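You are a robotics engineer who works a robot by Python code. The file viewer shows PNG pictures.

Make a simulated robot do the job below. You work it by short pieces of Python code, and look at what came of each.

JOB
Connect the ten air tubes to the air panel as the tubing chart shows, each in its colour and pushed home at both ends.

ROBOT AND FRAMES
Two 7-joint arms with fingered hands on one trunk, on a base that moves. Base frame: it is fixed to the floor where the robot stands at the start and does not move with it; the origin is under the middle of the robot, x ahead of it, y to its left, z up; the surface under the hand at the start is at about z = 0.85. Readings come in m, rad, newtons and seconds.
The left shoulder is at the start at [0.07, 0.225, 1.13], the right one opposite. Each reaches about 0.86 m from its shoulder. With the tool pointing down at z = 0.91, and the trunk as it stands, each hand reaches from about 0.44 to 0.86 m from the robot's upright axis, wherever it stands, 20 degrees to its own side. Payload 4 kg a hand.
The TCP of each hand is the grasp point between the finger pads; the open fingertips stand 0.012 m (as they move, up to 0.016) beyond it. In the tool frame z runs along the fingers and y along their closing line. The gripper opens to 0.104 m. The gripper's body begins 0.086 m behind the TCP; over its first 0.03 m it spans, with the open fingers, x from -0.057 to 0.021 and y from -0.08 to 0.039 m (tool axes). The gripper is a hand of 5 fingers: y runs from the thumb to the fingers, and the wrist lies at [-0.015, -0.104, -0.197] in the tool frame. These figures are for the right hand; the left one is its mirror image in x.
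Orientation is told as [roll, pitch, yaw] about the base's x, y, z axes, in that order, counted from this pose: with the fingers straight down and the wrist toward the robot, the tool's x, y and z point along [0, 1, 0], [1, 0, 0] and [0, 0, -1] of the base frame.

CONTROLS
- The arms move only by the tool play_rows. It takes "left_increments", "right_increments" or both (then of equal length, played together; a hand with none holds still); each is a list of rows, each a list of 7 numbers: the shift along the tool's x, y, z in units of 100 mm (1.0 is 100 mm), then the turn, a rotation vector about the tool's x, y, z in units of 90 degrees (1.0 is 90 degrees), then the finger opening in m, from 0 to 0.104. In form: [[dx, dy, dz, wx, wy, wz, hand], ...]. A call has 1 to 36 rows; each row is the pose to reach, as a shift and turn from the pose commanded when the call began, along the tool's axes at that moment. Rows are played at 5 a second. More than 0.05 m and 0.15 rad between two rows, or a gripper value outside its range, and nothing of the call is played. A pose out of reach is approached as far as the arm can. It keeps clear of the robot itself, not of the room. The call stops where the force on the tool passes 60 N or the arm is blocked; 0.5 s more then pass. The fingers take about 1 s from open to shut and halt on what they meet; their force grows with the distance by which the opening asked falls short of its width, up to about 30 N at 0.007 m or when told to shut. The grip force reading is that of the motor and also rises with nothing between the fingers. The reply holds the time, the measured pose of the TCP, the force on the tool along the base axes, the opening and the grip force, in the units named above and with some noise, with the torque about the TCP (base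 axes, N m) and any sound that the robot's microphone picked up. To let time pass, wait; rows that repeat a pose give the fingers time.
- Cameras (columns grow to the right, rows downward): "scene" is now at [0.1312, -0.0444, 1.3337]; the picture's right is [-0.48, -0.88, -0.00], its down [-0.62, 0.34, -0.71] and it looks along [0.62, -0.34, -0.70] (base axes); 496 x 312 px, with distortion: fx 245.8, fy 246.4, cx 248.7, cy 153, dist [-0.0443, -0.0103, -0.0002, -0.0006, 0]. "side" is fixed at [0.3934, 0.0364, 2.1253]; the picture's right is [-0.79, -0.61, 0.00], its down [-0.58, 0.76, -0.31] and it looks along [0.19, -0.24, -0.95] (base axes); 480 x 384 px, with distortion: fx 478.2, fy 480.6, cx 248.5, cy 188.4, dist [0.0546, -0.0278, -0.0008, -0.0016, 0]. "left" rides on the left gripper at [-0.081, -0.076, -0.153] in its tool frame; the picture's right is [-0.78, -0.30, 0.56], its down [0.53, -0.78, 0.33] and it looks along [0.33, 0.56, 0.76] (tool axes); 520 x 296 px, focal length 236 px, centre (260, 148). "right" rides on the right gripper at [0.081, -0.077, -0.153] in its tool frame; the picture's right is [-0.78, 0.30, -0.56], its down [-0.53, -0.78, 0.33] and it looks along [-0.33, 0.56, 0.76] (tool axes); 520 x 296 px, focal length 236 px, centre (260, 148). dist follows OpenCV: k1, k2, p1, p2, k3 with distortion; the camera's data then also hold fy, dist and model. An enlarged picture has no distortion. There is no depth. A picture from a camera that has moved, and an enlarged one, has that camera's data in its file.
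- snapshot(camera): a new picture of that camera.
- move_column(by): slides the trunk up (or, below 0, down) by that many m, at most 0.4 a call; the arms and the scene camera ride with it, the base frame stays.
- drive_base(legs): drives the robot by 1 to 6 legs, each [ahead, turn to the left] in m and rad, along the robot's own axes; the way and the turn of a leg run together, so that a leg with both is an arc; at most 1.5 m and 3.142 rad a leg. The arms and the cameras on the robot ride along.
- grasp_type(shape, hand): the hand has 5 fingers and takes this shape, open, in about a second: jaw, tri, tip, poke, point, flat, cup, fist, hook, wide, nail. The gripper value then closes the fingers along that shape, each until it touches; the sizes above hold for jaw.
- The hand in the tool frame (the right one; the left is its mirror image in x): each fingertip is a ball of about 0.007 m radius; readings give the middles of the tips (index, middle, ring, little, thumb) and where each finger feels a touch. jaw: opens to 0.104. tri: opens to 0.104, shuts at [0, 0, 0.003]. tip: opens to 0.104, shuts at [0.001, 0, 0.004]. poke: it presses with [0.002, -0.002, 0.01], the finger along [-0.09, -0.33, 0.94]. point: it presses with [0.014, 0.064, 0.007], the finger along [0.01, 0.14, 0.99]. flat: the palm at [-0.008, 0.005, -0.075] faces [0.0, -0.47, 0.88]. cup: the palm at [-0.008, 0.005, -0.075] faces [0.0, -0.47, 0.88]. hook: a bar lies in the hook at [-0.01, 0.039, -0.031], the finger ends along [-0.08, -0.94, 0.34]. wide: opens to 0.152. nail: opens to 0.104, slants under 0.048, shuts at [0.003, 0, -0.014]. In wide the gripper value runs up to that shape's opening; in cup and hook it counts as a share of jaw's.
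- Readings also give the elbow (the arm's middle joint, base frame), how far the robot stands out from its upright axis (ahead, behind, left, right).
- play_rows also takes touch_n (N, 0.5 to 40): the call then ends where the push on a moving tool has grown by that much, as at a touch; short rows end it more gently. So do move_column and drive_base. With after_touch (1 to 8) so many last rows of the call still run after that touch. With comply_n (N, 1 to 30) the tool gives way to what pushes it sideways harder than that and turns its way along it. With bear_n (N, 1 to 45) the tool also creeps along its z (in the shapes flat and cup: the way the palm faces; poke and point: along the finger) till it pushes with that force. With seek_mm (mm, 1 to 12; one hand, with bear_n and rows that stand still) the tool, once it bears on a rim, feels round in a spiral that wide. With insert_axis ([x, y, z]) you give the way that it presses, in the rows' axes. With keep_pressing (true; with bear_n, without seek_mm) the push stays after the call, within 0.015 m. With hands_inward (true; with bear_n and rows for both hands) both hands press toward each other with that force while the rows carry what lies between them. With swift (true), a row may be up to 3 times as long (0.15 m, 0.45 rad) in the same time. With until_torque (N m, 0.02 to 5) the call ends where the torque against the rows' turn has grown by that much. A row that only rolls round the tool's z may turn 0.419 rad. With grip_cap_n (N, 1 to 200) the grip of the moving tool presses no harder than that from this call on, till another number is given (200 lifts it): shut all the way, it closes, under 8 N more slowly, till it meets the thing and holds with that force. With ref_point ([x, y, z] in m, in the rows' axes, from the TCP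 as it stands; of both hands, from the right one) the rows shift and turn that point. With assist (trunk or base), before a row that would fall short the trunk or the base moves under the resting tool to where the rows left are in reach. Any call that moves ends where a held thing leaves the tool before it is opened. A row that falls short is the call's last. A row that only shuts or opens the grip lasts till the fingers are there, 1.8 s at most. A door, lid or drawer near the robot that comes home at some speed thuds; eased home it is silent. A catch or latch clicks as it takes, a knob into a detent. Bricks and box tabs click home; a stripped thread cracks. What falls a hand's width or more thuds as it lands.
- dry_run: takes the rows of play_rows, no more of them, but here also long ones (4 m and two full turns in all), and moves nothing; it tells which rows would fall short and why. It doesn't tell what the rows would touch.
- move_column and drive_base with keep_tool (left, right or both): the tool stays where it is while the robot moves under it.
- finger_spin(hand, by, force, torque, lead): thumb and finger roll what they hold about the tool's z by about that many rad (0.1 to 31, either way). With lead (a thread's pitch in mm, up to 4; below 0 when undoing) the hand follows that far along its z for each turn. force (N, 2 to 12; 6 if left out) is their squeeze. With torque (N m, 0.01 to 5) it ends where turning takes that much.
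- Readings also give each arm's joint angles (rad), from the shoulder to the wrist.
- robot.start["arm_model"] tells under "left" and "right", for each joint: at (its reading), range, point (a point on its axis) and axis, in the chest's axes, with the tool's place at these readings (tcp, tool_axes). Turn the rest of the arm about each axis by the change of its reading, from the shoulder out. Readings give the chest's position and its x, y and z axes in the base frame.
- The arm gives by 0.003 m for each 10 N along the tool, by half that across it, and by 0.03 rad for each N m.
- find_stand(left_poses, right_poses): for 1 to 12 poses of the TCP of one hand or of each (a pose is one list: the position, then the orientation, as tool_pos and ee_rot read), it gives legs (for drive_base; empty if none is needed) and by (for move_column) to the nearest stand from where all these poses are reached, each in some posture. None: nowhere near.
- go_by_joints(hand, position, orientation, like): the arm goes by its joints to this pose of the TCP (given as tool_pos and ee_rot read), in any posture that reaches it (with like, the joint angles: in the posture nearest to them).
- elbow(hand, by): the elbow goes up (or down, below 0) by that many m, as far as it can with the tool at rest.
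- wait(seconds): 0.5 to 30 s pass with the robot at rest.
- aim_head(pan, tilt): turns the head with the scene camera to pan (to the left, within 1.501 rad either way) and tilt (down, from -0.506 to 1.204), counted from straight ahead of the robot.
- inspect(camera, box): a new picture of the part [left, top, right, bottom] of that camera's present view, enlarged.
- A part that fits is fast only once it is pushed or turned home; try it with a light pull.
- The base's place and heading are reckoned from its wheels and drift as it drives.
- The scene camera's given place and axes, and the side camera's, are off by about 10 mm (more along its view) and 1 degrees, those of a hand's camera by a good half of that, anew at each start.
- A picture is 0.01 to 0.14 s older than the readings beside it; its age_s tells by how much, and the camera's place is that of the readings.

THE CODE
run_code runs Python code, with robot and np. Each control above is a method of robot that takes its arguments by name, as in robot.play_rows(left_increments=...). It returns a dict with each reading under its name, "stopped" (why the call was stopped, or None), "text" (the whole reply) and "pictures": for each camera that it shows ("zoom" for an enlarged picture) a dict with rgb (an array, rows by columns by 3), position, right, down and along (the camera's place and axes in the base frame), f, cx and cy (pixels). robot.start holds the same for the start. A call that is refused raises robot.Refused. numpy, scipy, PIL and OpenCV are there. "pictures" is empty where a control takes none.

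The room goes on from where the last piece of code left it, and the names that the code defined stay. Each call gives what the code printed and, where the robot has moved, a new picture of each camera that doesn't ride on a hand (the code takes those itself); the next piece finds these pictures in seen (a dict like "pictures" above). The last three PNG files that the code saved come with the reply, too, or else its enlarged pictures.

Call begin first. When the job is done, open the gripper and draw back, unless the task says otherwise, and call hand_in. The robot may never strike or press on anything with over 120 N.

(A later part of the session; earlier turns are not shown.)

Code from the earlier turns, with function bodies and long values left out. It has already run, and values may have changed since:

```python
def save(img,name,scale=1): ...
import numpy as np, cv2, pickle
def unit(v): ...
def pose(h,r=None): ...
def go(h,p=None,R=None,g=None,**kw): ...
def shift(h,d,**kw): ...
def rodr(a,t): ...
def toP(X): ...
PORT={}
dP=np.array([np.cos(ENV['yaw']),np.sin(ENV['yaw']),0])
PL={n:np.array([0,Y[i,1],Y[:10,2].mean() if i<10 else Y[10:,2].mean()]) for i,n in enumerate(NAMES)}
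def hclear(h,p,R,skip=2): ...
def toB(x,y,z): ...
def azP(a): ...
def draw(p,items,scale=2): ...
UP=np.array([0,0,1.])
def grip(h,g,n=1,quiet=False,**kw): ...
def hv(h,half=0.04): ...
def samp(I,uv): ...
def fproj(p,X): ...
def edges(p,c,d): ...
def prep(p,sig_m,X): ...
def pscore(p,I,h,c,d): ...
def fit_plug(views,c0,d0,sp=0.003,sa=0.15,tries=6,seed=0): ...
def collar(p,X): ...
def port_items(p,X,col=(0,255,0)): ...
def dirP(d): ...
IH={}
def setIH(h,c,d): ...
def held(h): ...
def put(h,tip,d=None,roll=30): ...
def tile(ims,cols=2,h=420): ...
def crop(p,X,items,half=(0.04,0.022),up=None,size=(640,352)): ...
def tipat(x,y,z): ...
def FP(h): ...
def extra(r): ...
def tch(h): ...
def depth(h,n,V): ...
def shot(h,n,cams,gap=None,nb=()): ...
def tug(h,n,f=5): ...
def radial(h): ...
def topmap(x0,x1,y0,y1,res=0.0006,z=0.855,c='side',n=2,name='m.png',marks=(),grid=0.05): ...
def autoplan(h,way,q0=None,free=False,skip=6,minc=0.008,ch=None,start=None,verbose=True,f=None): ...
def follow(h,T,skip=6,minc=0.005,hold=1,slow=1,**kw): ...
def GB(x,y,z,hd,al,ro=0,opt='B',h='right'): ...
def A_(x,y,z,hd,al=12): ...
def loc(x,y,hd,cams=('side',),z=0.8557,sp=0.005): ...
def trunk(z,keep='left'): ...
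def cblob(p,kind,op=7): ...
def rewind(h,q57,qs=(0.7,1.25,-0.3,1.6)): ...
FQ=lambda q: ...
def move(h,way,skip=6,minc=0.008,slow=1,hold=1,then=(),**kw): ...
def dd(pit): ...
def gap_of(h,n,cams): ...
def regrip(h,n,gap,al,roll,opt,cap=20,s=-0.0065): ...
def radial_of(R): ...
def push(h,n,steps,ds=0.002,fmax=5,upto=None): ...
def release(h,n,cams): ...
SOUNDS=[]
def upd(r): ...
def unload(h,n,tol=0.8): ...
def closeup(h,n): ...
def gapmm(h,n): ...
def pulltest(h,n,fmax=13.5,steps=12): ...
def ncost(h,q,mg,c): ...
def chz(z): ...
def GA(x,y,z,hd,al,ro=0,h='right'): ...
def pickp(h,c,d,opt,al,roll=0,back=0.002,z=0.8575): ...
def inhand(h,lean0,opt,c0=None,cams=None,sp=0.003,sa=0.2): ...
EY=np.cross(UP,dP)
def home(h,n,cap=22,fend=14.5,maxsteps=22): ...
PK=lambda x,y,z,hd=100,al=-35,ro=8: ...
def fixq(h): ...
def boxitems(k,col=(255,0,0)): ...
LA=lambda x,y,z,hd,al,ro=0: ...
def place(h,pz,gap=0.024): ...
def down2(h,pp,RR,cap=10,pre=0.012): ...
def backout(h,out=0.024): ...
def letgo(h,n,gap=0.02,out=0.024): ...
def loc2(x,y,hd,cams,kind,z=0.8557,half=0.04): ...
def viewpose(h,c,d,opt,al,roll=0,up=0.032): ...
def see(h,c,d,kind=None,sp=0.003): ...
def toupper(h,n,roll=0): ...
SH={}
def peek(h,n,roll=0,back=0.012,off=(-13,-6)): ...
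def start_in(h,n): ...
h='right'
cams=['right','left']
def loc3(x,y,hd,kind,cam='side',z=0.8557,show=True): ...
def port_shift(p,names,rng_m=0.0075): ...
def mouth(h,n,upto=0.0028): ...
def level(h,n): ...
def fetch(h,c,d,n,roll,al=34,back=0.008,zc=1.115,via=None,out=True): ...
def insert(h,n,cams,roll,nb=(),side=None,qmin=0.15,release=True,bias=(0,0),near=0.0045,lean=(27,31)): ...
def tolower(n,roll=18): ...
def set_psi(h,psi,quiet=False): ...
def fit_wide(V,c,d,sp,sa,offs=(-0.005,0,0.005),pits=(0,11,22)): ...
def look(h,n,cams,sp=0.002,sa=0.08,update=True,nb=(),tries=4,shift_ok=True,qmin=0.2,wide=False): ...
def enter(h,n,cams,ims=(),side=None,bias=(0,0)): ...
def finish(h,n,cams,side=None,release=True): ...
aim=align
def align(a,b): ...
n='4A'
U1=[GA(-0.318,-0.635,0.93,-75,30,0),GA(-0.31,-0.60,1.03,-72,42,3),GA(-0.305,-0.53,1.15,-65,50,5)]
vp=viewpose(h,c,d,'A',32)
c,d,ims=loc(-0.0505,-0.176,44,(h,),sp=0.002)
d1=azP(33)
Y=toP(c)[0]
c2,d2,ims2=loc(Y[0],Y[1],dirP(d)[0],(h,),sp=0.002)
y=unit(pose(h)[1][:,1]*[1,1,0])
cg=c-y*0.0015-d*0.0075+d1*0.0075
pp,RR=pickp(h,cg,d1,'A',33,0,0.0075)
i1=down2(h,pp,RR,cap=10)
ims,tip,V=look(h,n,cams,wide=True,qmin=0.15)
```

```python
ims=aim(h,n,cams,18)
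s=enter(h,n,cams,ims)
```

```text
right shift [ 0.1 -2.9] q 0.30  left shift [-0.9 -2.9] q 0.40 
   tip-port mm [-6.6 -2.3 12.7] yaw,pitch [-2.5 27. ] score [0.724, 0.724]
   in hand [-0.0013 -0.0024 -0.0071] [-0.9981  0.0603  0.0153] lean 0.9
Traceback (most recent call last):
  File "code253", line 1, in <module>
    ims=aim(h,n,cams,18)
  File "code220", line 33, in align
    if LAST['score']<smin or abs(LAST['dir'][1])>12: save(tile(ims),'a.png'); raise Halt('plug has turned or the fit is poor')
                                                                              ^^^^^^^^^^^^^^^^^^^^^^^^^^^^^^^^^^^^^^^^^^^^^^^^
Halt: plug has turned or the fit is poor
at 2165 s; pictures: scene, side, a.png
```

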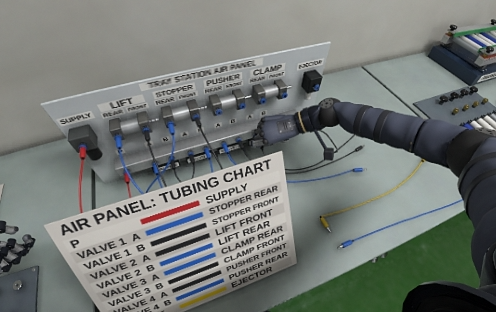

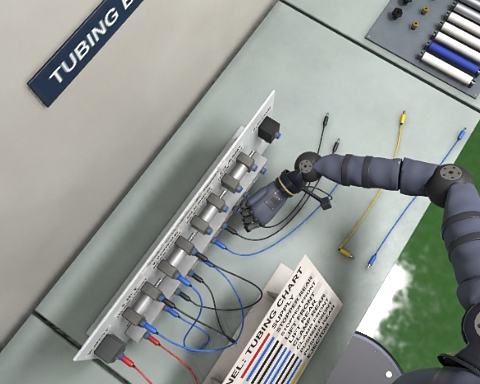

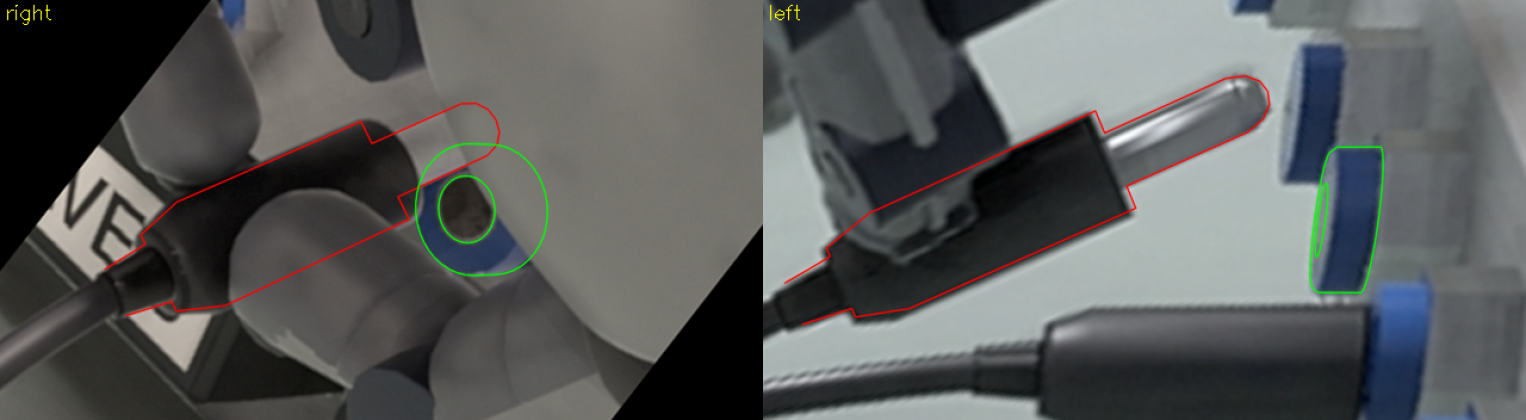

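```python
print(IH[h])
for nm in ('4A','4B','5','PF','CR'):
  for roll in ((18,30,40) if nm[0] in '45' else (0,)):
    o=[]
    for x,lab in ((0.003,'mouth'),(0.008,'half'),(0.016,'home')):
        o.append(lab+' '+' '.join('%d:%d'%(p_+1,hclear(h,*put(h,PORT[nm]+dP*x,dd(p_),roll),2)[0]*1000) for p_ in (0,5,10,15,20,26)))
    print(nm,roll,' | '.join(o))
print(hclear(h,*put(h,PORT[n]+dP*0.003,dd(10),18),2),hclear(h,*put(h,PORT[n]+dP*0.003,dd(10),30),2),dd(10))
```

```text
(array([-0.0013, -0.0024, -0.0071]), array([-0.9981,  0.0603,  0.0153]))
4A 18 mouth 1:-17 6:-6 11:4 16:14 21:14 27:13 | half 1:-22 6:-11 11:-1 16:10 21:13 27:12 | home 1:-29 6:-19 11:-8 16:2 21:8 27:8
4A 30 mouth 1:-15 6:-5 11:5 16:14 21:14 27:14 | half 1:-19 6:-9 11:1 16:11 21:12 27:11 | home 1:-26 6:-17 11:-7 16:4 21:7 27:7
4A 40 mouth 1:7 6:10 11:11 16:11 21:11 27:12 | half 1:3 6:8 11:10 16:9 21:9 27:9 | home 1:-2 6:3 11:4 16:5 21:6 27:6
4B 18 mouth 1:-17 6:-6 11:4 16:14 21:16 27:17 | half 1:-22 6:-11 11:-1 16:10 21:14 27:14 | home 1:-29 6:-19 11:-8 16:2 21:8 27:8
4B 30 mouth 1:0 6:6 11:13 16:14 21:14 27:14 | half 1:-5 6:3 11:10 16:12 21:12 27:11 | home 1:-11 6:-4 11:5 16:7 21:7 27:7
4B 40 mouth 1:9 6:10 11:11 16:11 21:11 27:12 | half 1:7 6:8 11:10 16:9 21:9 27:9 | home 1:3 6:3 11:4 16:5 21:6 27:6
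5 18 mouth 1:-6 6:0 11:7 16:14 21:16 27:17 | half 1:-9 6:-4 11:3 16:10 21:14 27:14 | home 1:-15 6:-8 11:-3 16:4 21:8 27:8
5 30 mouth 1:6 6:9 11:14 16:14 21:14 27:15 | half 1:4 6:7 11:11 16:13 21:12 27:12 | home 1:3 6:4 11:7 16:7 21:7 27:7
5 40 mouth 1:9 6:10 11:12 16:13 21:13 27:14 | half 1:7 6:8 11:10 16:11 21:11 27:11 | home 1:3 6:3 11:4 16:5 21:6 27:7
PF 0 mouth 1:11 6:13 11:14 16:15 21:15 27:15 | half 1:8 6:9 11:11 16:12 21:13 27:12 | home 1:6 6:6 11:6 16:7 21:7 27:7
CR 0 mouth 1:11 6:13 11:14 16:15 21:15 27:15 | half 1:8 6:9 11:11 16:12 21:13 27:12 | home 1:6 6:6 11:6 16:7 21:7 27:7
(0.004, 'uports', 20) (0.005, 'uports', 21) [0.9825 0.0673 0.1736]
at 2165 s; pictures: none, as the robot has not moved
```

```python
SH.clear(); SH['right']=np.array([0.15,-2.9])
tgt=put(h,PORT[n]-dP*0.006,dd(13),20); print(hclear(h,*tgt,2))
go(h,*tgt,step=0.004,rstep=0.04,hold=3,quiet=True)
ims,tip,V=look(h,n,cams,sp=0.0015,sa=0.06,qmin=0.15)
save(tile(ims),'a.png')
```

```text
(0.019, 'plug3B', 2)
    right shift [-5.9 -4.7] q 0.00  left shift [-1.2 -3. ] q 0.39 
   tip-port mm [-5.9 -0.8  0.4] yaw,pitch [ 0.4 15.2] score [0.665, 0.621]
   in hand [-0.0026 -0.0046 -0.0082] [-0.997   0.0754 -0.0181] lean -1.0
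at 2167 s; pictures: scene, side, a.png
```

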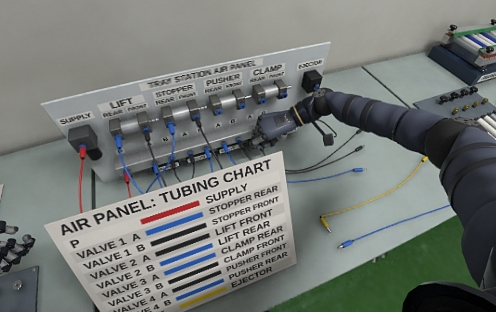

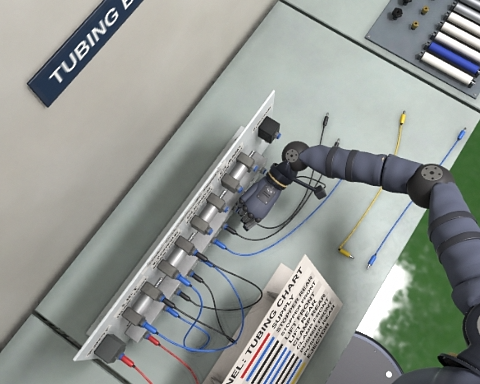

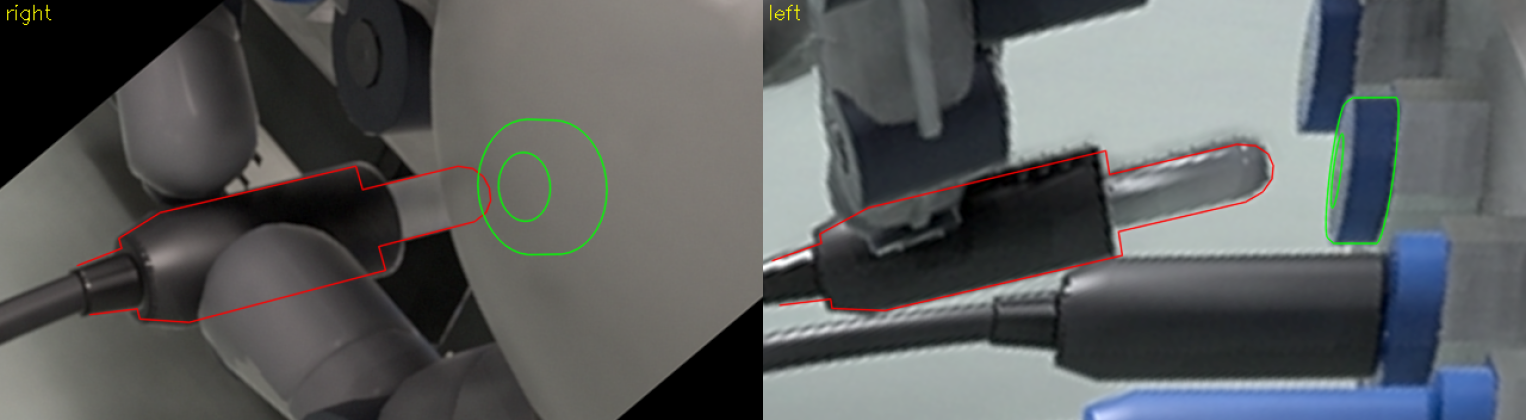

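```python
c,d=held(h); shift(h,PORT[n]-dP*0.002+UP*0.0008-(c+d*0.029),step=0.004,hold=3,quiet=True)
ok=mouth(h,n,upto=0.0034); print(ok,FP(h).round(1))
save(tile(shot(h,n,cams)),'a.png')
```

```text
mouth -0.9:-0.0 | 0.6:0.1 | 1.1:0.0 | 3.8:1.9
True [-1.9  0.  -0.1]
at 2172 s; pictures: scene, side, a.png
```

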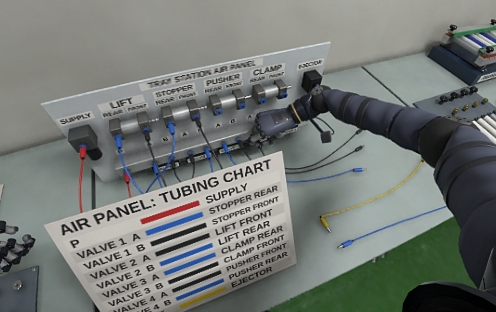

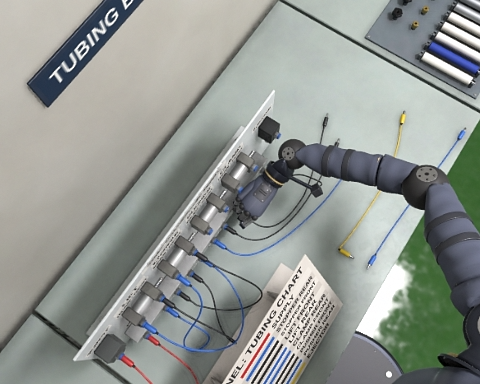

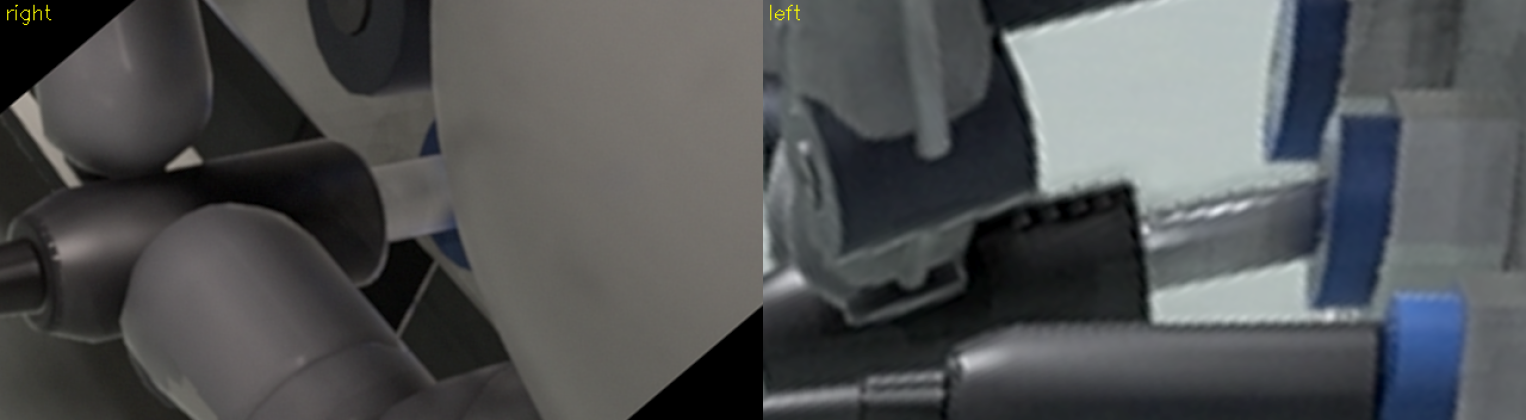

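```python
level(h,n); print(FP(h).round(1)); i0=shot(h,n,cams)
grip(h,0.0,n=4,grip_cap_n=13,quiet=True); s=push(h,n,5,0.002,fmax=5.5,upto=0.0085)
save(tile(i0+shot(h,n,cams)),'a.png')
```

```text
level by mm [-1.1  0.2  8.1]
[ 0.2 -0.4 -0.5]
   push (mm:N) 6.2:1.3 | 8.1:3.4 | 10.8:2.9  F [-2.9 -0.7 -0.6] gf 13.2 gap 0.0042
at 2178 s; pictures: scene, side, a.png
```

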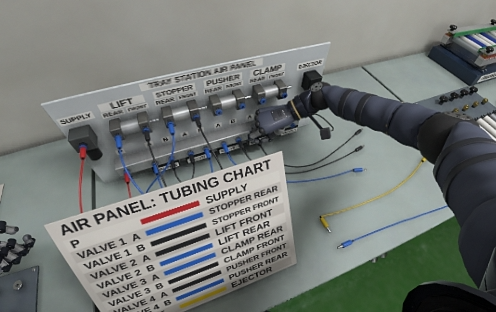

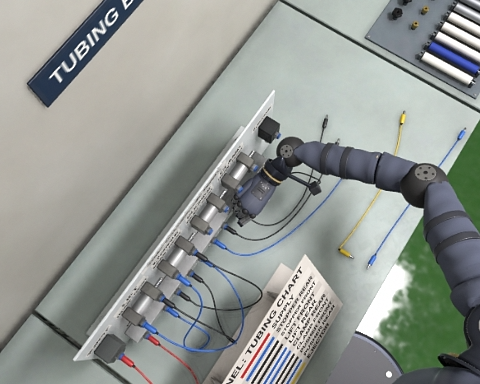

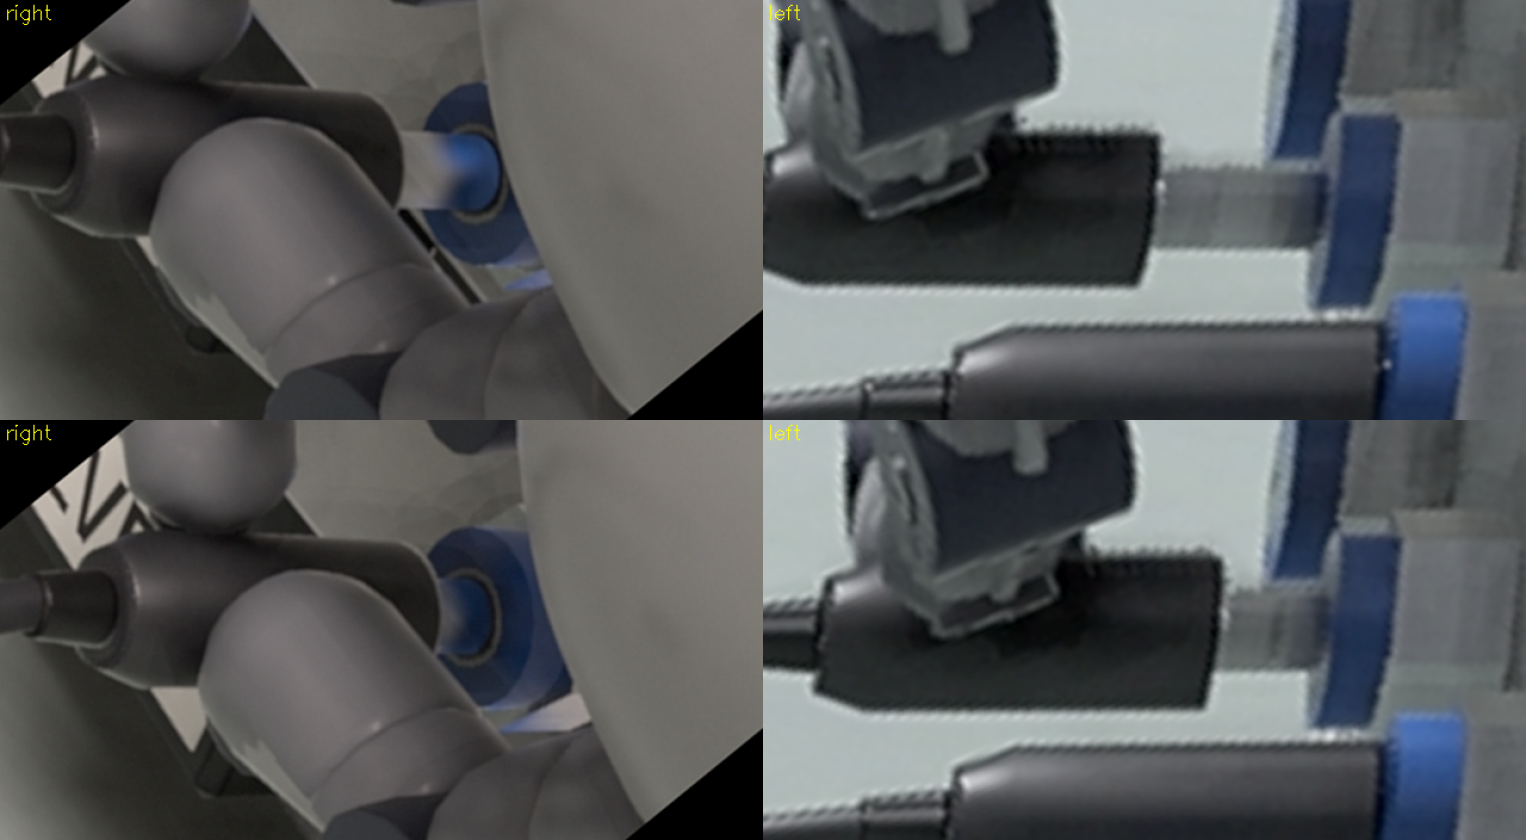

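```python
def leanback(h,deg,pin=(0.002,-0.003,-0.008)):
    p,R=pose(h); c,d=held(h); X=p+R@np.array(pin); Q=rodr(EY,-np.radians(deg)); R1=Q@R; p1=X+Q@(p-X)
    print('   clear at home',hclear(h,p1+dP*0.008,R1,2))
    go(h,p1,R1,step=0.003,rstep=0.03,hold=2,quiet=True); IH[h]=(R1.T@(c-p1),R1.T@d); print('   lean',np.degrees(np.arcsin(IH[h][1][2])).round(1),FP(h).round(1))
p,R=pose(h); Q=rodr(EY,-np.radians(8)); print(np.degrees(np.arcsin((R.T@dP)[2])),np.degrees(np.arcsin(((Q@R).T@dP)[2])))
assert ((Q@R).T@dP)[2]>(R.T@dP)[2]
leanback(h,8)
s=finish(h,n,cams)
```

```text
13.13287787903752 20.62494541006239
   clear at home (0.006, 'uports', 18)
   lean 20.6 [-0.8 -1.6 -0.8]
t=2188.4 right p=[ 0.6054 -0.1996  0.9308] e=[-0.38  -0.34   1.707] F=[-0.2 -0.3  0.6] gap=0.0 gf=22.1
   stopped in row 4 (right hand): the held thing left the tool; the commanded pose is now the measured one
Traceback (most recent call last):
  File "code258", line 8, in <module>
    s=finish(h,n,cams)
  File "code220", line 46, in finish
    side=side or cams[1:2]; s=home(h,n); i1=shot(h,n,side)
                              ~~~~^^^^^
  File "code131", line 6, in home
    r=shift(h,dP*0.0018+EY*lat[0]+UP*lat[1],step=0.003,hold=3,quiet=True); F=FP(h); c,d=held(h); x=(toP(c+d*0.029)[0]-PL[n])[0]
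  File "code31", line 6, in path
    if r['stopped'] and not ok and 'touch_n' not in kw: raise Halt(r['stopped'])
                                                        ^^^^^^^^^^^^^^^^^^^^^^^^
Halt: stopped in row 4 (right hand): the held thing left the tool; the commanded pose is now the measured one
at 2188 s; pictures: scene, side
```

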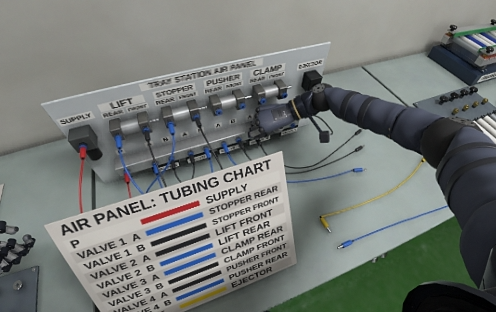

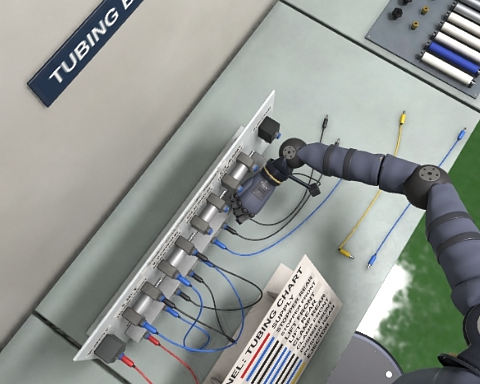

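```python
save(tile(shot(h,n,cams)+[draw(hv(h,0.04),[],1)]),'a.png'); print(SOUNDS[-3:]); c,d=held(h); print((toP(c+d*0.029)[0]-PL[n])*1000)
```

```text
[(1764.3, 'heard: snap'), (1978.9, 'heard: snap'), (2033.9, 'heard: snap')]
[23.5601 -0.633   5.4817]
at 2188 s; pictures: a.png
```

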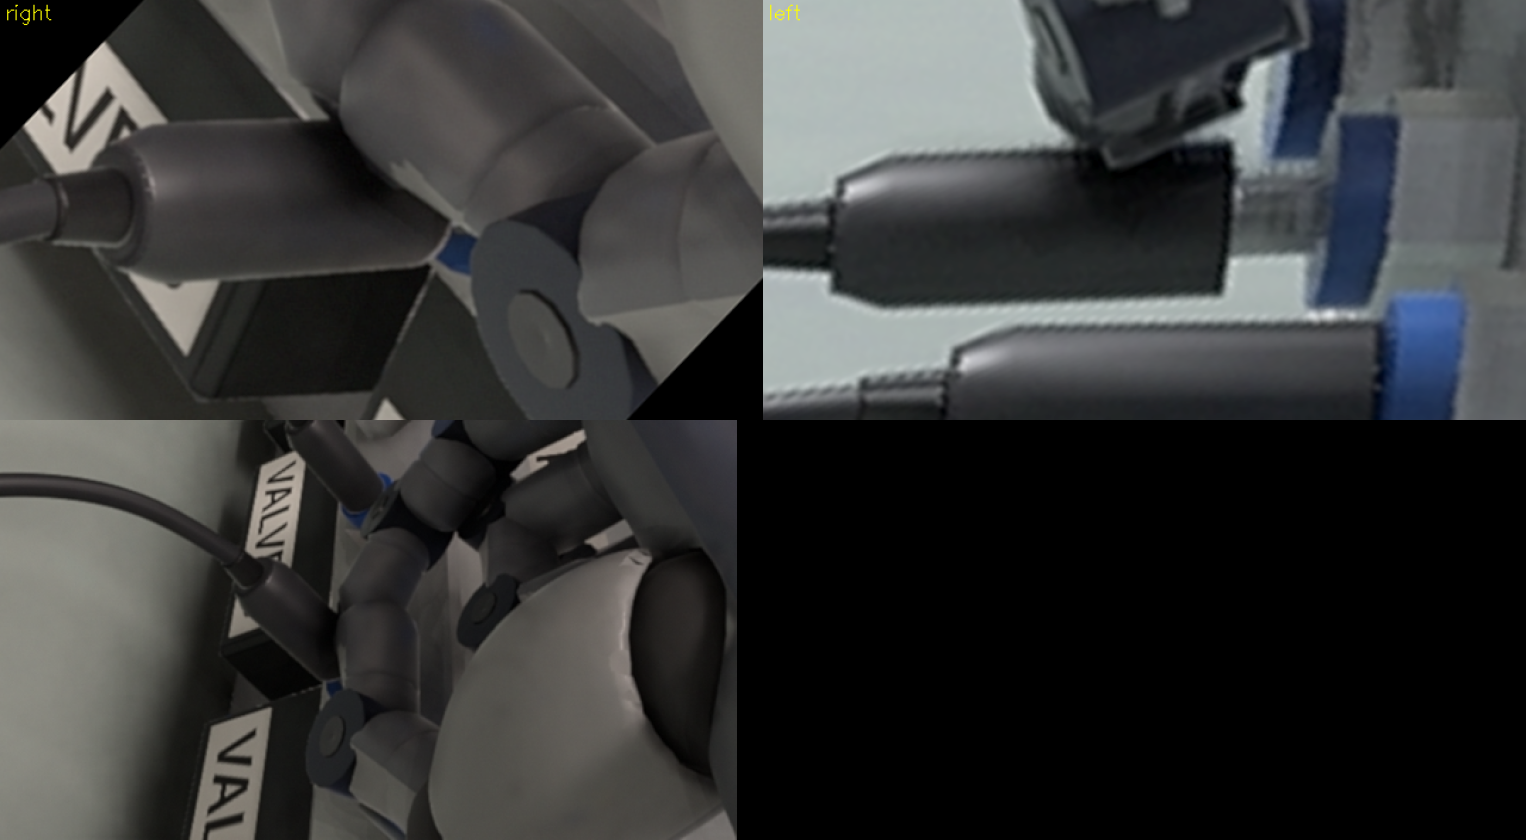

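```python
shift(h,UP*0.004-dP*0.003,step=0.003,hold=1,quiet=True)
grip(h,0.022,n=5,quiet=True,grip_cap_n=8)
IH[h]=(np.array([-0.001,-0.003,-0.0102]),unit([-0.885,-0.04,0.46]))
tg=put(h,PORT[n]+dP*0.0085,dP,18); print(hclear(h,*tg,2))
go(h,tg[0]+radial_of(tg[1])*0.012,tg[1],step=0.004,rstep=0.05,hold=2,quiet=True)
go(h,*tg,step=0.003,hold=3,quiet=True,touch_n=2.5)
SH.clear(); ims,tip,V=look(h,n,cams,update=False,qmin=0.15,wide=True)
save(tile(ims),'a.png')
```

```text
(0.014, 'plug3B', 2)
    right shift [ 0.4 -1.9] q 0.34  left shift [-1.3 -2.8] q 0.35 
   tip-port mm [8.  1.4 0.2] yaw,pitch [-0.4  1.2] score [0.54, 0.536]
at 2194 s; pictures: scene, side, a.png
```

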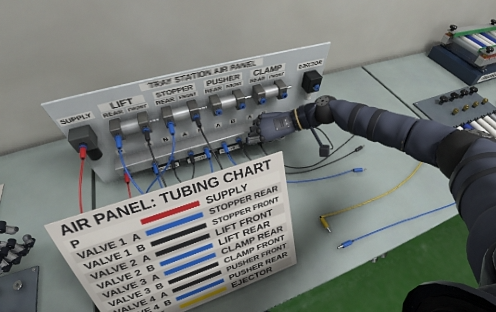

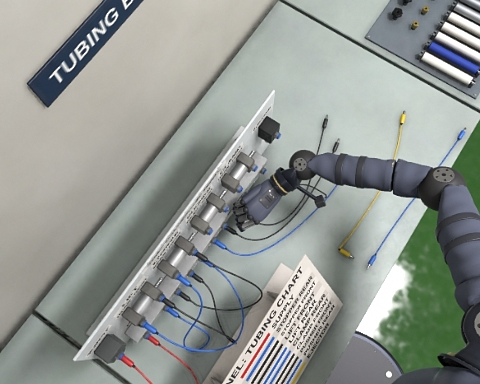

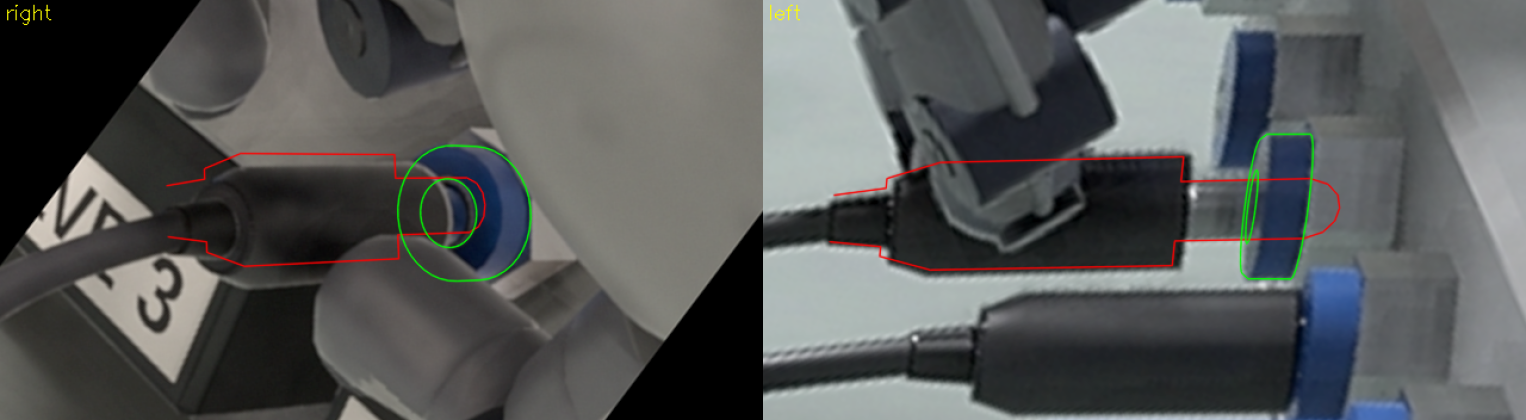

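```python
shift(h,-radial_of(pose(h)[1])*0.0012-dP*0.001,step=0.002,hold=2,quiet=True)
grip(h,0.0,n=8,grip_cap_n=7,quiet=True); r=grip(h,0.0,n=4,grip_cap_n=13); print(FP(h).round(1))
setIH(h,PORT[n]+dP*(0.0088-0.029),dP)
save(tile(shot(h,n,cams)),'a.png')
```

```text
t=2198.2 right p=[ 0.5932 -0.1996  0.9216] e=[-0.498 -0.312  1.689] F=[-0.2 -0.3  0.1] gap=0.0043 gf=5.9
   right_touch: [[0.0019, 0.003, -0.0097], -, -, -, [0.0015, -0.0091, -0.0104]]
[ 0.6 -0.7  0.9]
   in hand [-0.0026 -0.0042 -0.011 ] [-0.8848 -0.0474  0.4636] lean 27.6
at 2198 s; pictures: scene, side, a.png
```

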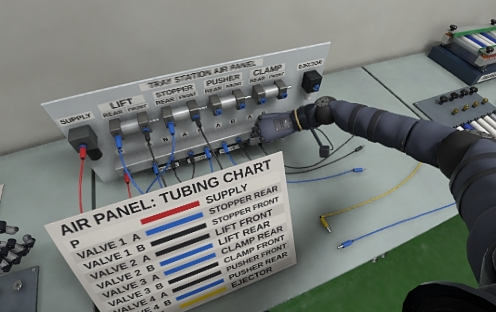

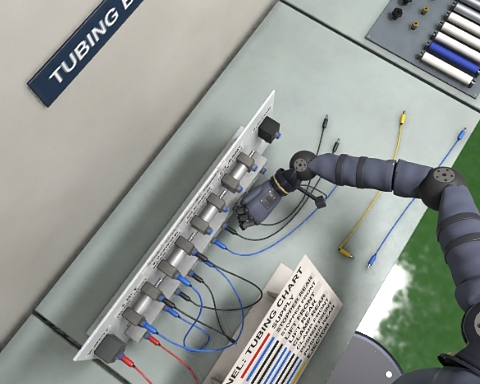

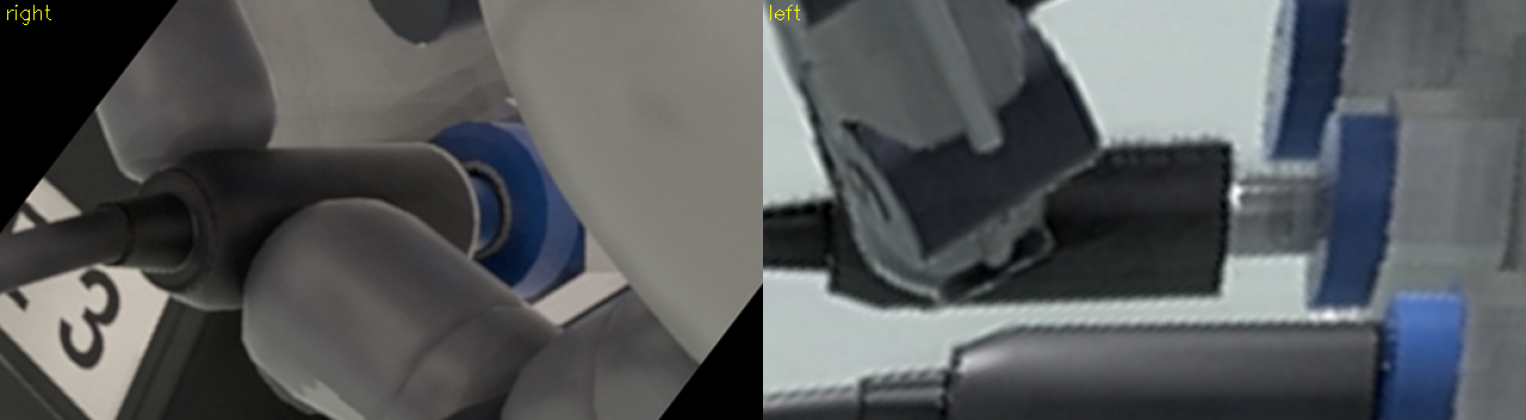

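```python
s=finish(h,n,cams)
if s:
    move(h,[GA(-0.06,-0.15,0.975,0,28,14),GA(-0.075,-0.22,1.0,0,28,5),GA(-0.05,-0.48,1.05,-15,28,0)],skip=2,minc=0.001)
    topmap(-0.43,0.1,-0.78,0.05,name='b.png')
```

```text
** 2206.1 heard: snap
   home (mm:N) 9.4:2.4 | 10.1:5.6 | 10.3:7.9 | 11.2:10.2 | 12.8:10.3 | 13.3:12.6 | 16.7:11.4* | 17.5:11.1* | 17.8:13.7* | 17.9:16.7*  F [-16.7  -0.2  -0.4] gf 21.9 gap 0.0048
   unloaded [-1.4  0.1  0.2]
t=2216.2 right p=[ 0.587  -0.2067  0.9447] e=[-0.493 -0.312  1.681] F=[-0.1  0.4 -0.7] gap=0.0215 gf=0.1
   q [ 0.929  0.902 -1.283  1.328  2.403 -0.766 -2.044] psi 93 (0.013, 'uports', 15)
   SNAP ['1A', '1B', '2A', '2B', '3A', '3B', '4A', 'LF', 'LR', 'P', 'SF', 'SR', 'SUP']
   plan 15 rows cost 0.8 min margin 0.30 min arm clear 0.084 psi [92, 90, 82, 82, 82, 82, 82, 82, 82, 82, 82, 82, 82, 82, 82] 
     q0 [ 0.93  0.9  -1.28  1.33  2.4  -0.77 -2.04] q1 [ 1.34  1.14 -1.54  0.76  2.43 -1.18 -2.17]
t=2219.9 right p=[ 0.5969 -0.56    1.041 ] e=[-0.487  0.002  1.385] F=[ 0.5  0.4 -0.1] gap=0.0215 gf=0.1
   q [ 1.25  1.13 -1.32  0.77  2.29 -1.22 -2.12] psi 90 (0.105, 'ej', 4)
at 2220 s; pictures: scene, side, a.png, b.png
```

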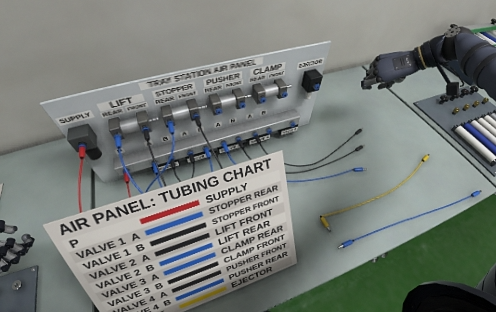

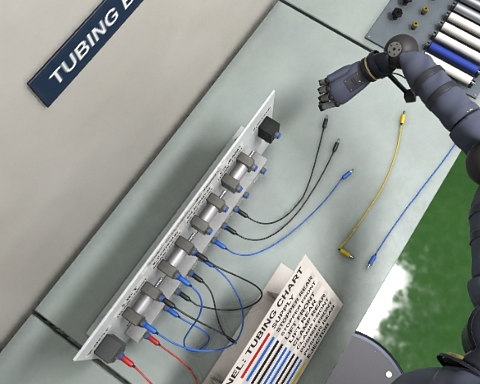

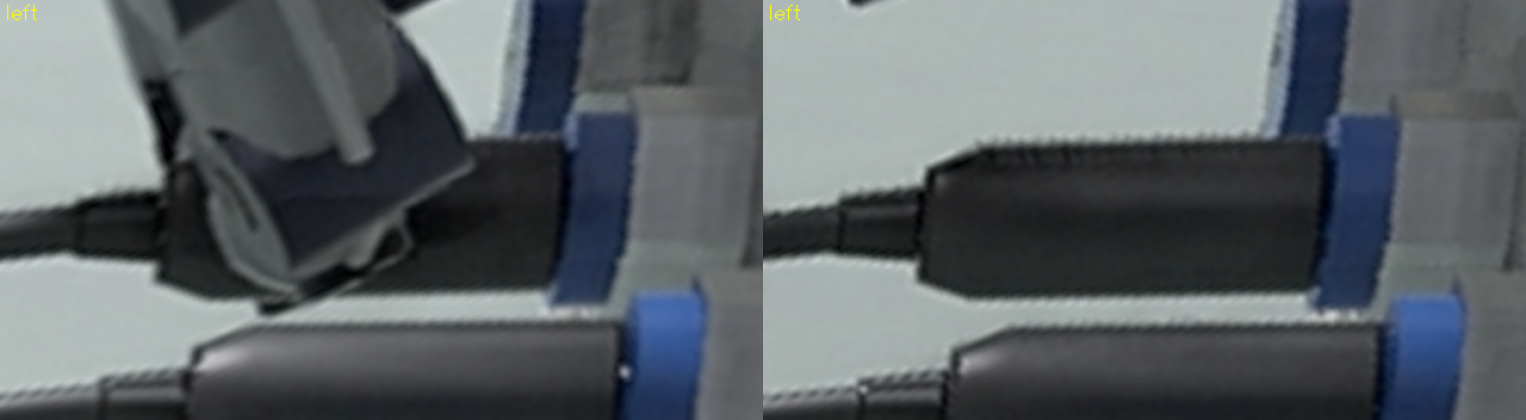

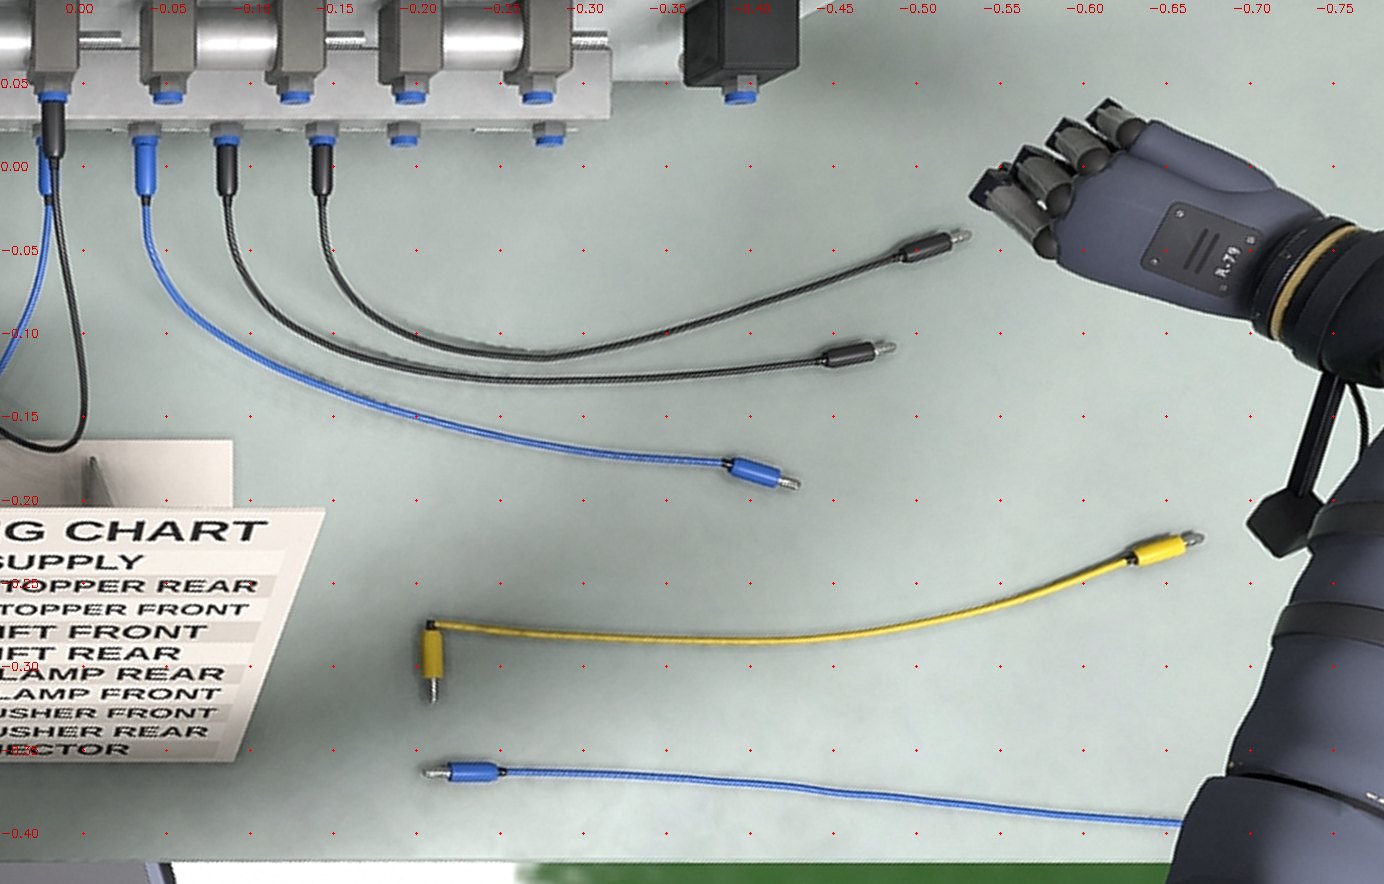

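```python
n='4B'
c,d,i1=loc3(-0.396,-0.695,-92,'blue')
vp=viewpose(h,c,d,'A',22); pp,RR=pickp(h,c,d,'A',22,0,0.008)
U1=[GA(-0.392,-0.675,0.93,-90,30,0),GA(-0.38,-0.64,1.03,-82,42,3),GA(-0.36,-0.58,1.15,-70,50,5)]
grip(h,0.024,n=1,quiet=True)
move(h,[GA(-0.25,-0.60,1.03,-60,26,0),(vp[0]+UP*0.05,vp[1]),vp],skip=2,minc=0.001,then=[(pp+UP*0.012,RR),(pp,RR)]+U1)
c2,d2,ims2=see(h,c,d,'blue'); print(toP(c2),dirP(d2))
save(tile(i1+ims2),'a.png')
```

```text
Traceback (most recent call last):
  File "code263", line 2, in <module>
    c,d,i1=loc3(-0.396,-0.695,-92,'blue')
           ~~~~^^^^^^^^^^^^^^^^^^^^^^^^^^
  File "code188", line 11, in loc3
    if k<2: save(im,'a.png'); raise Halt('no sleeve found')
                              ^^^^^^^^^^^^^^^^^^^^^^^^^^^^^
Halt: no sleeve found
at 2220 s; pictures: a.png
```

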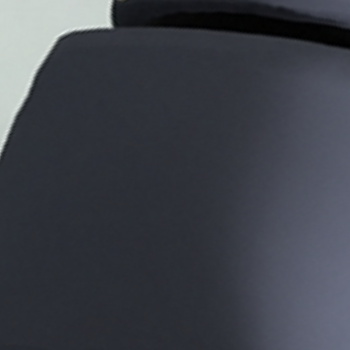

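```python
c=toB(-0.3955,-0.692,0.8557); d=azP(-91)
vp=viewpose(h,c,d,'A',22); pp,RR=pickp(h,c,d,'A',22,0,0.006)
U1=[GA(-0.392,-0.675,0.93,-90,30,0),GA(-0.38,-0.64,1.03,-82,42,3),GA(-0.36,-0.58,1.15,-70,50,5)]
grip(h,0.024,n=1,quiet=True)
move(h,[GA(-0.25,-0.60,1.03,-60,26,0),(vp[0]+UP*0.05,vp[1]),vp],skip=2,minc=0.001,then=[(pp+UP*0.012,RR),(pp,RR)]+U1)
c2,d2,ims2=see(h,c,d,'blue'); print(toP(c2),dirP(d2))
save(tile(ims2),'a.png')
```

```text
plan 33 rows cost 6.4 min margin 0.30 min arm clear 0.171 psi [90, 97, 97, 97, 105, 105, 105, 105, 112, 120, 127] 
     q0 [ 1.25  1.13 -1.33  0.77  2.29 -1.22 -2.12] q1 [-0.8   0.69  1.36  1.95  1.33 -0.99 -1.26]
t=2231.1 right p=[ 0.2377 -0.7941  0.8768] e=[-0.381  0.002  0.053] F=[-1.   0.4 -0.4] gap=0.0235 gf=0.0
   q [-0.63  0.88  0.8   1.04  1.58 -0.75 -1.38] psi 108 (0.034, 'table', 2)
   blob [-0.3918 -0.6923  0.8557]
   plug at [-0.3916 -0.6896  0.8557] heading -92.0 score 0.59
[[-0.3931 -0.6895  0.8557]] [-92.   0.]
at 2231 s; pictures: scene, side, a.png
```

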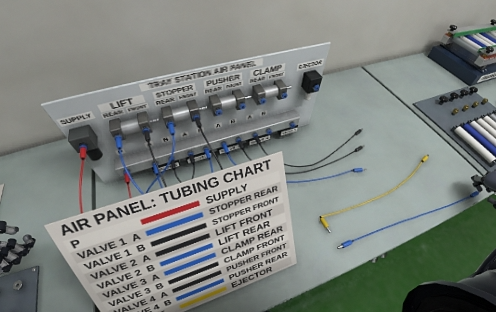

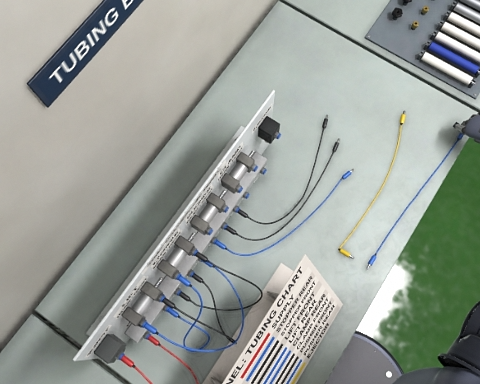

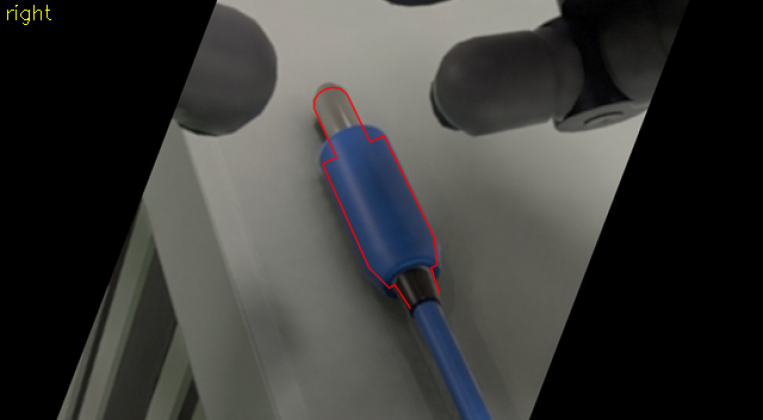

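```python
c,d=c2,d2; pp,RR=pickp(h,c,d,'A',22,0,0.0045)
IH[h]=(np.array([-0.001,-0.0015,-0.009]),unit([-0.93,-0.02,0.37]))
move(h,[(pp+UP*0.014,RR)],skip=2,minc=0.001,then=[(pp,RR)]+U1)
i1=down2(h,pp,RR,cap=10)
move(h,U1,skip=2,slow=1.5,minc=0.002)
trunk(1.43,'both')
U2=[GA(-0.335,-0.50,1.28,-60,50,6),GA(-0.32,-0.45,1.355,-55,50,8),GA(-0.31,-0.44,1.41,-55,50,10)]
U3=[GA(-0.15,-0.53,1.415,-55,55,10),GA(0.025,-0.655,1.41,-62,60,10)]
move(h,U2,skip=2,slow=2,minc=0.002,then=U3[:1])
save(tile(i1+[draw(hv(h,0.04),[],1)]),'a.png')
for e in [GA(0.04,-0.645,1.41,-64,60,10),U3[1]]: T=autoplan(h,[U3[0],e],skip=2,minc=0.002,f=FQ)
```

```text
plan 15 rows cost 3.3 min margin 0.30 min arm clear 0.170 psi [108, 105, 105, 105, 105, 105, 112, 112, 120, 120, 120, 127, 127, 127, 127] 
     q0 [-0.63  0.88  0.8   1.04  1.58 -0.75 -1.38] q1 [-0.79  0.68  1.35  1.95  1.33 -0.98 -1.26]
t=2231.8 right p=[ 0.26   -0.7967  0.8593] e=[-0.388  0.004  0.038] F=[0.8 0.4 0.3] gap=0.0235 gf=0.1
   q [-0.52  0.91  0.7   0.97  1.56 -0.71 -1.37] psi 110 (0.018, 'table', 2)
t=2235.4 right p=[ 0.2591 -0.7975  0.8452] e=[-0.38   0.003  0.037] F=[-0.3 -0.3  1.2] gap=0.0234 gf=0.1
   right_touch: [[0.0068, 0.0158, -0.0079], -, -, -, -]
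   stopped in row 10 (right hand): the force on the tool changed by as much as was asked; the commanded pose now lies on the row's line, as far along as the tool got
   off the wanted place mm (panel) [-0.   0.  -0.6]
t=2241.2 right p=[ 0.2571 -0.7969  0.8577] e=[-0.382  0.003  0.036] F=[ 0.4 -0.2 -0.6] gap=0.0059 gf=4.7
   right_touch: [[0.0028, 0.0027, -0.0118], -, -, -, [0.003, -0.0078, -0.0136]]
   plan 13 rows cost 3.0 min margin 0.30 min arm clear 0.181 psi [110, 112, 112, 112, 112, 112, 120, 120, 120, 127, 127, 127, 127] 
     q0 [-0.5   0.9   0.7   0.95  1.56 -0.72 -1.4 ] q1 [-0.79  0.68  1.35  1.95  1.33 -0.98 -1.27]
t=2245.4 right p=[ 0.2884 -0.6931  1.1442] e=[-0.872 -0.088  0.422] F=[ 0.4  0.1 -1.2] gap=0.0059 gf=4.7
   right_touch: [[0.0027, 0.0028, -0.0115], -, -, -, [0.0038, -0.0075, -0.0126]]
   q [-0.83  0.68  1.36  1.95  1.36 -0.95 -1.27] psi 125 (0.292, 'table', 3)
   trunk 1.4308 None (0.067, 'stand2', 22) (0.313, 'table', 22)
   plan 20 rows cost 6.1 min margin 0.20 min arm clear 0.392 psi [123, 127, 127, 127, 127, 127, 127, 127, 127, 120] 
     q0 [-0.74  0.55  1.1   1.83  1.34 -0.74 -1.51] q1 [-0.54  1.29  1.06  1.76  1.37 -0.89 -1.01]
t=2253.4 right p=[ 0.3329 -0.5488  1.4027] e=[-0.87  -0.17   0.682] F=[ 0.6 -0.2 -0.1] gap=0.0058 gf=4.2
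   right_touch: [[0.0033, 0.0037, -0.0112], -, -, -, [0.0033, -0.0084, -0.0122]]
   q [-0.76  0.9   1.6   2.23  1.54 -1.25 -0.95] psi 135 (0.41, 'chart', 39)
   plan 16 rows cost 5.1 min margin 0.26 min arm clear 0.370 psi [135, 127, 127, 127, 127, 127, 127, 127, 127, 127, 127, 127, 127, 127, 127, 127] 
     q0 [-0.76  0.9   1.6   2.23  1.54 -1.25 -0.95] q1 [ 1.37  1.03 -0.74  0.71  1.27 -0.64 -1.38]
   plan 16 rows cost 5.1 min margin 0.26 min arm clear 0.374 psi [135, 127, 127, 127, 127, 127, 127, 127, 127, 127, 127, 127, 127, 127, 127, 127] 
     q0 [-0.76  0.9   1.6   2.23  1.54 -1.25 -0.95] q1 [ 1.36  1.07 -0.73  0.71  1.38 -0.67 -1.5 ]
at 2254 s; pictures: scene, side, a.png
```

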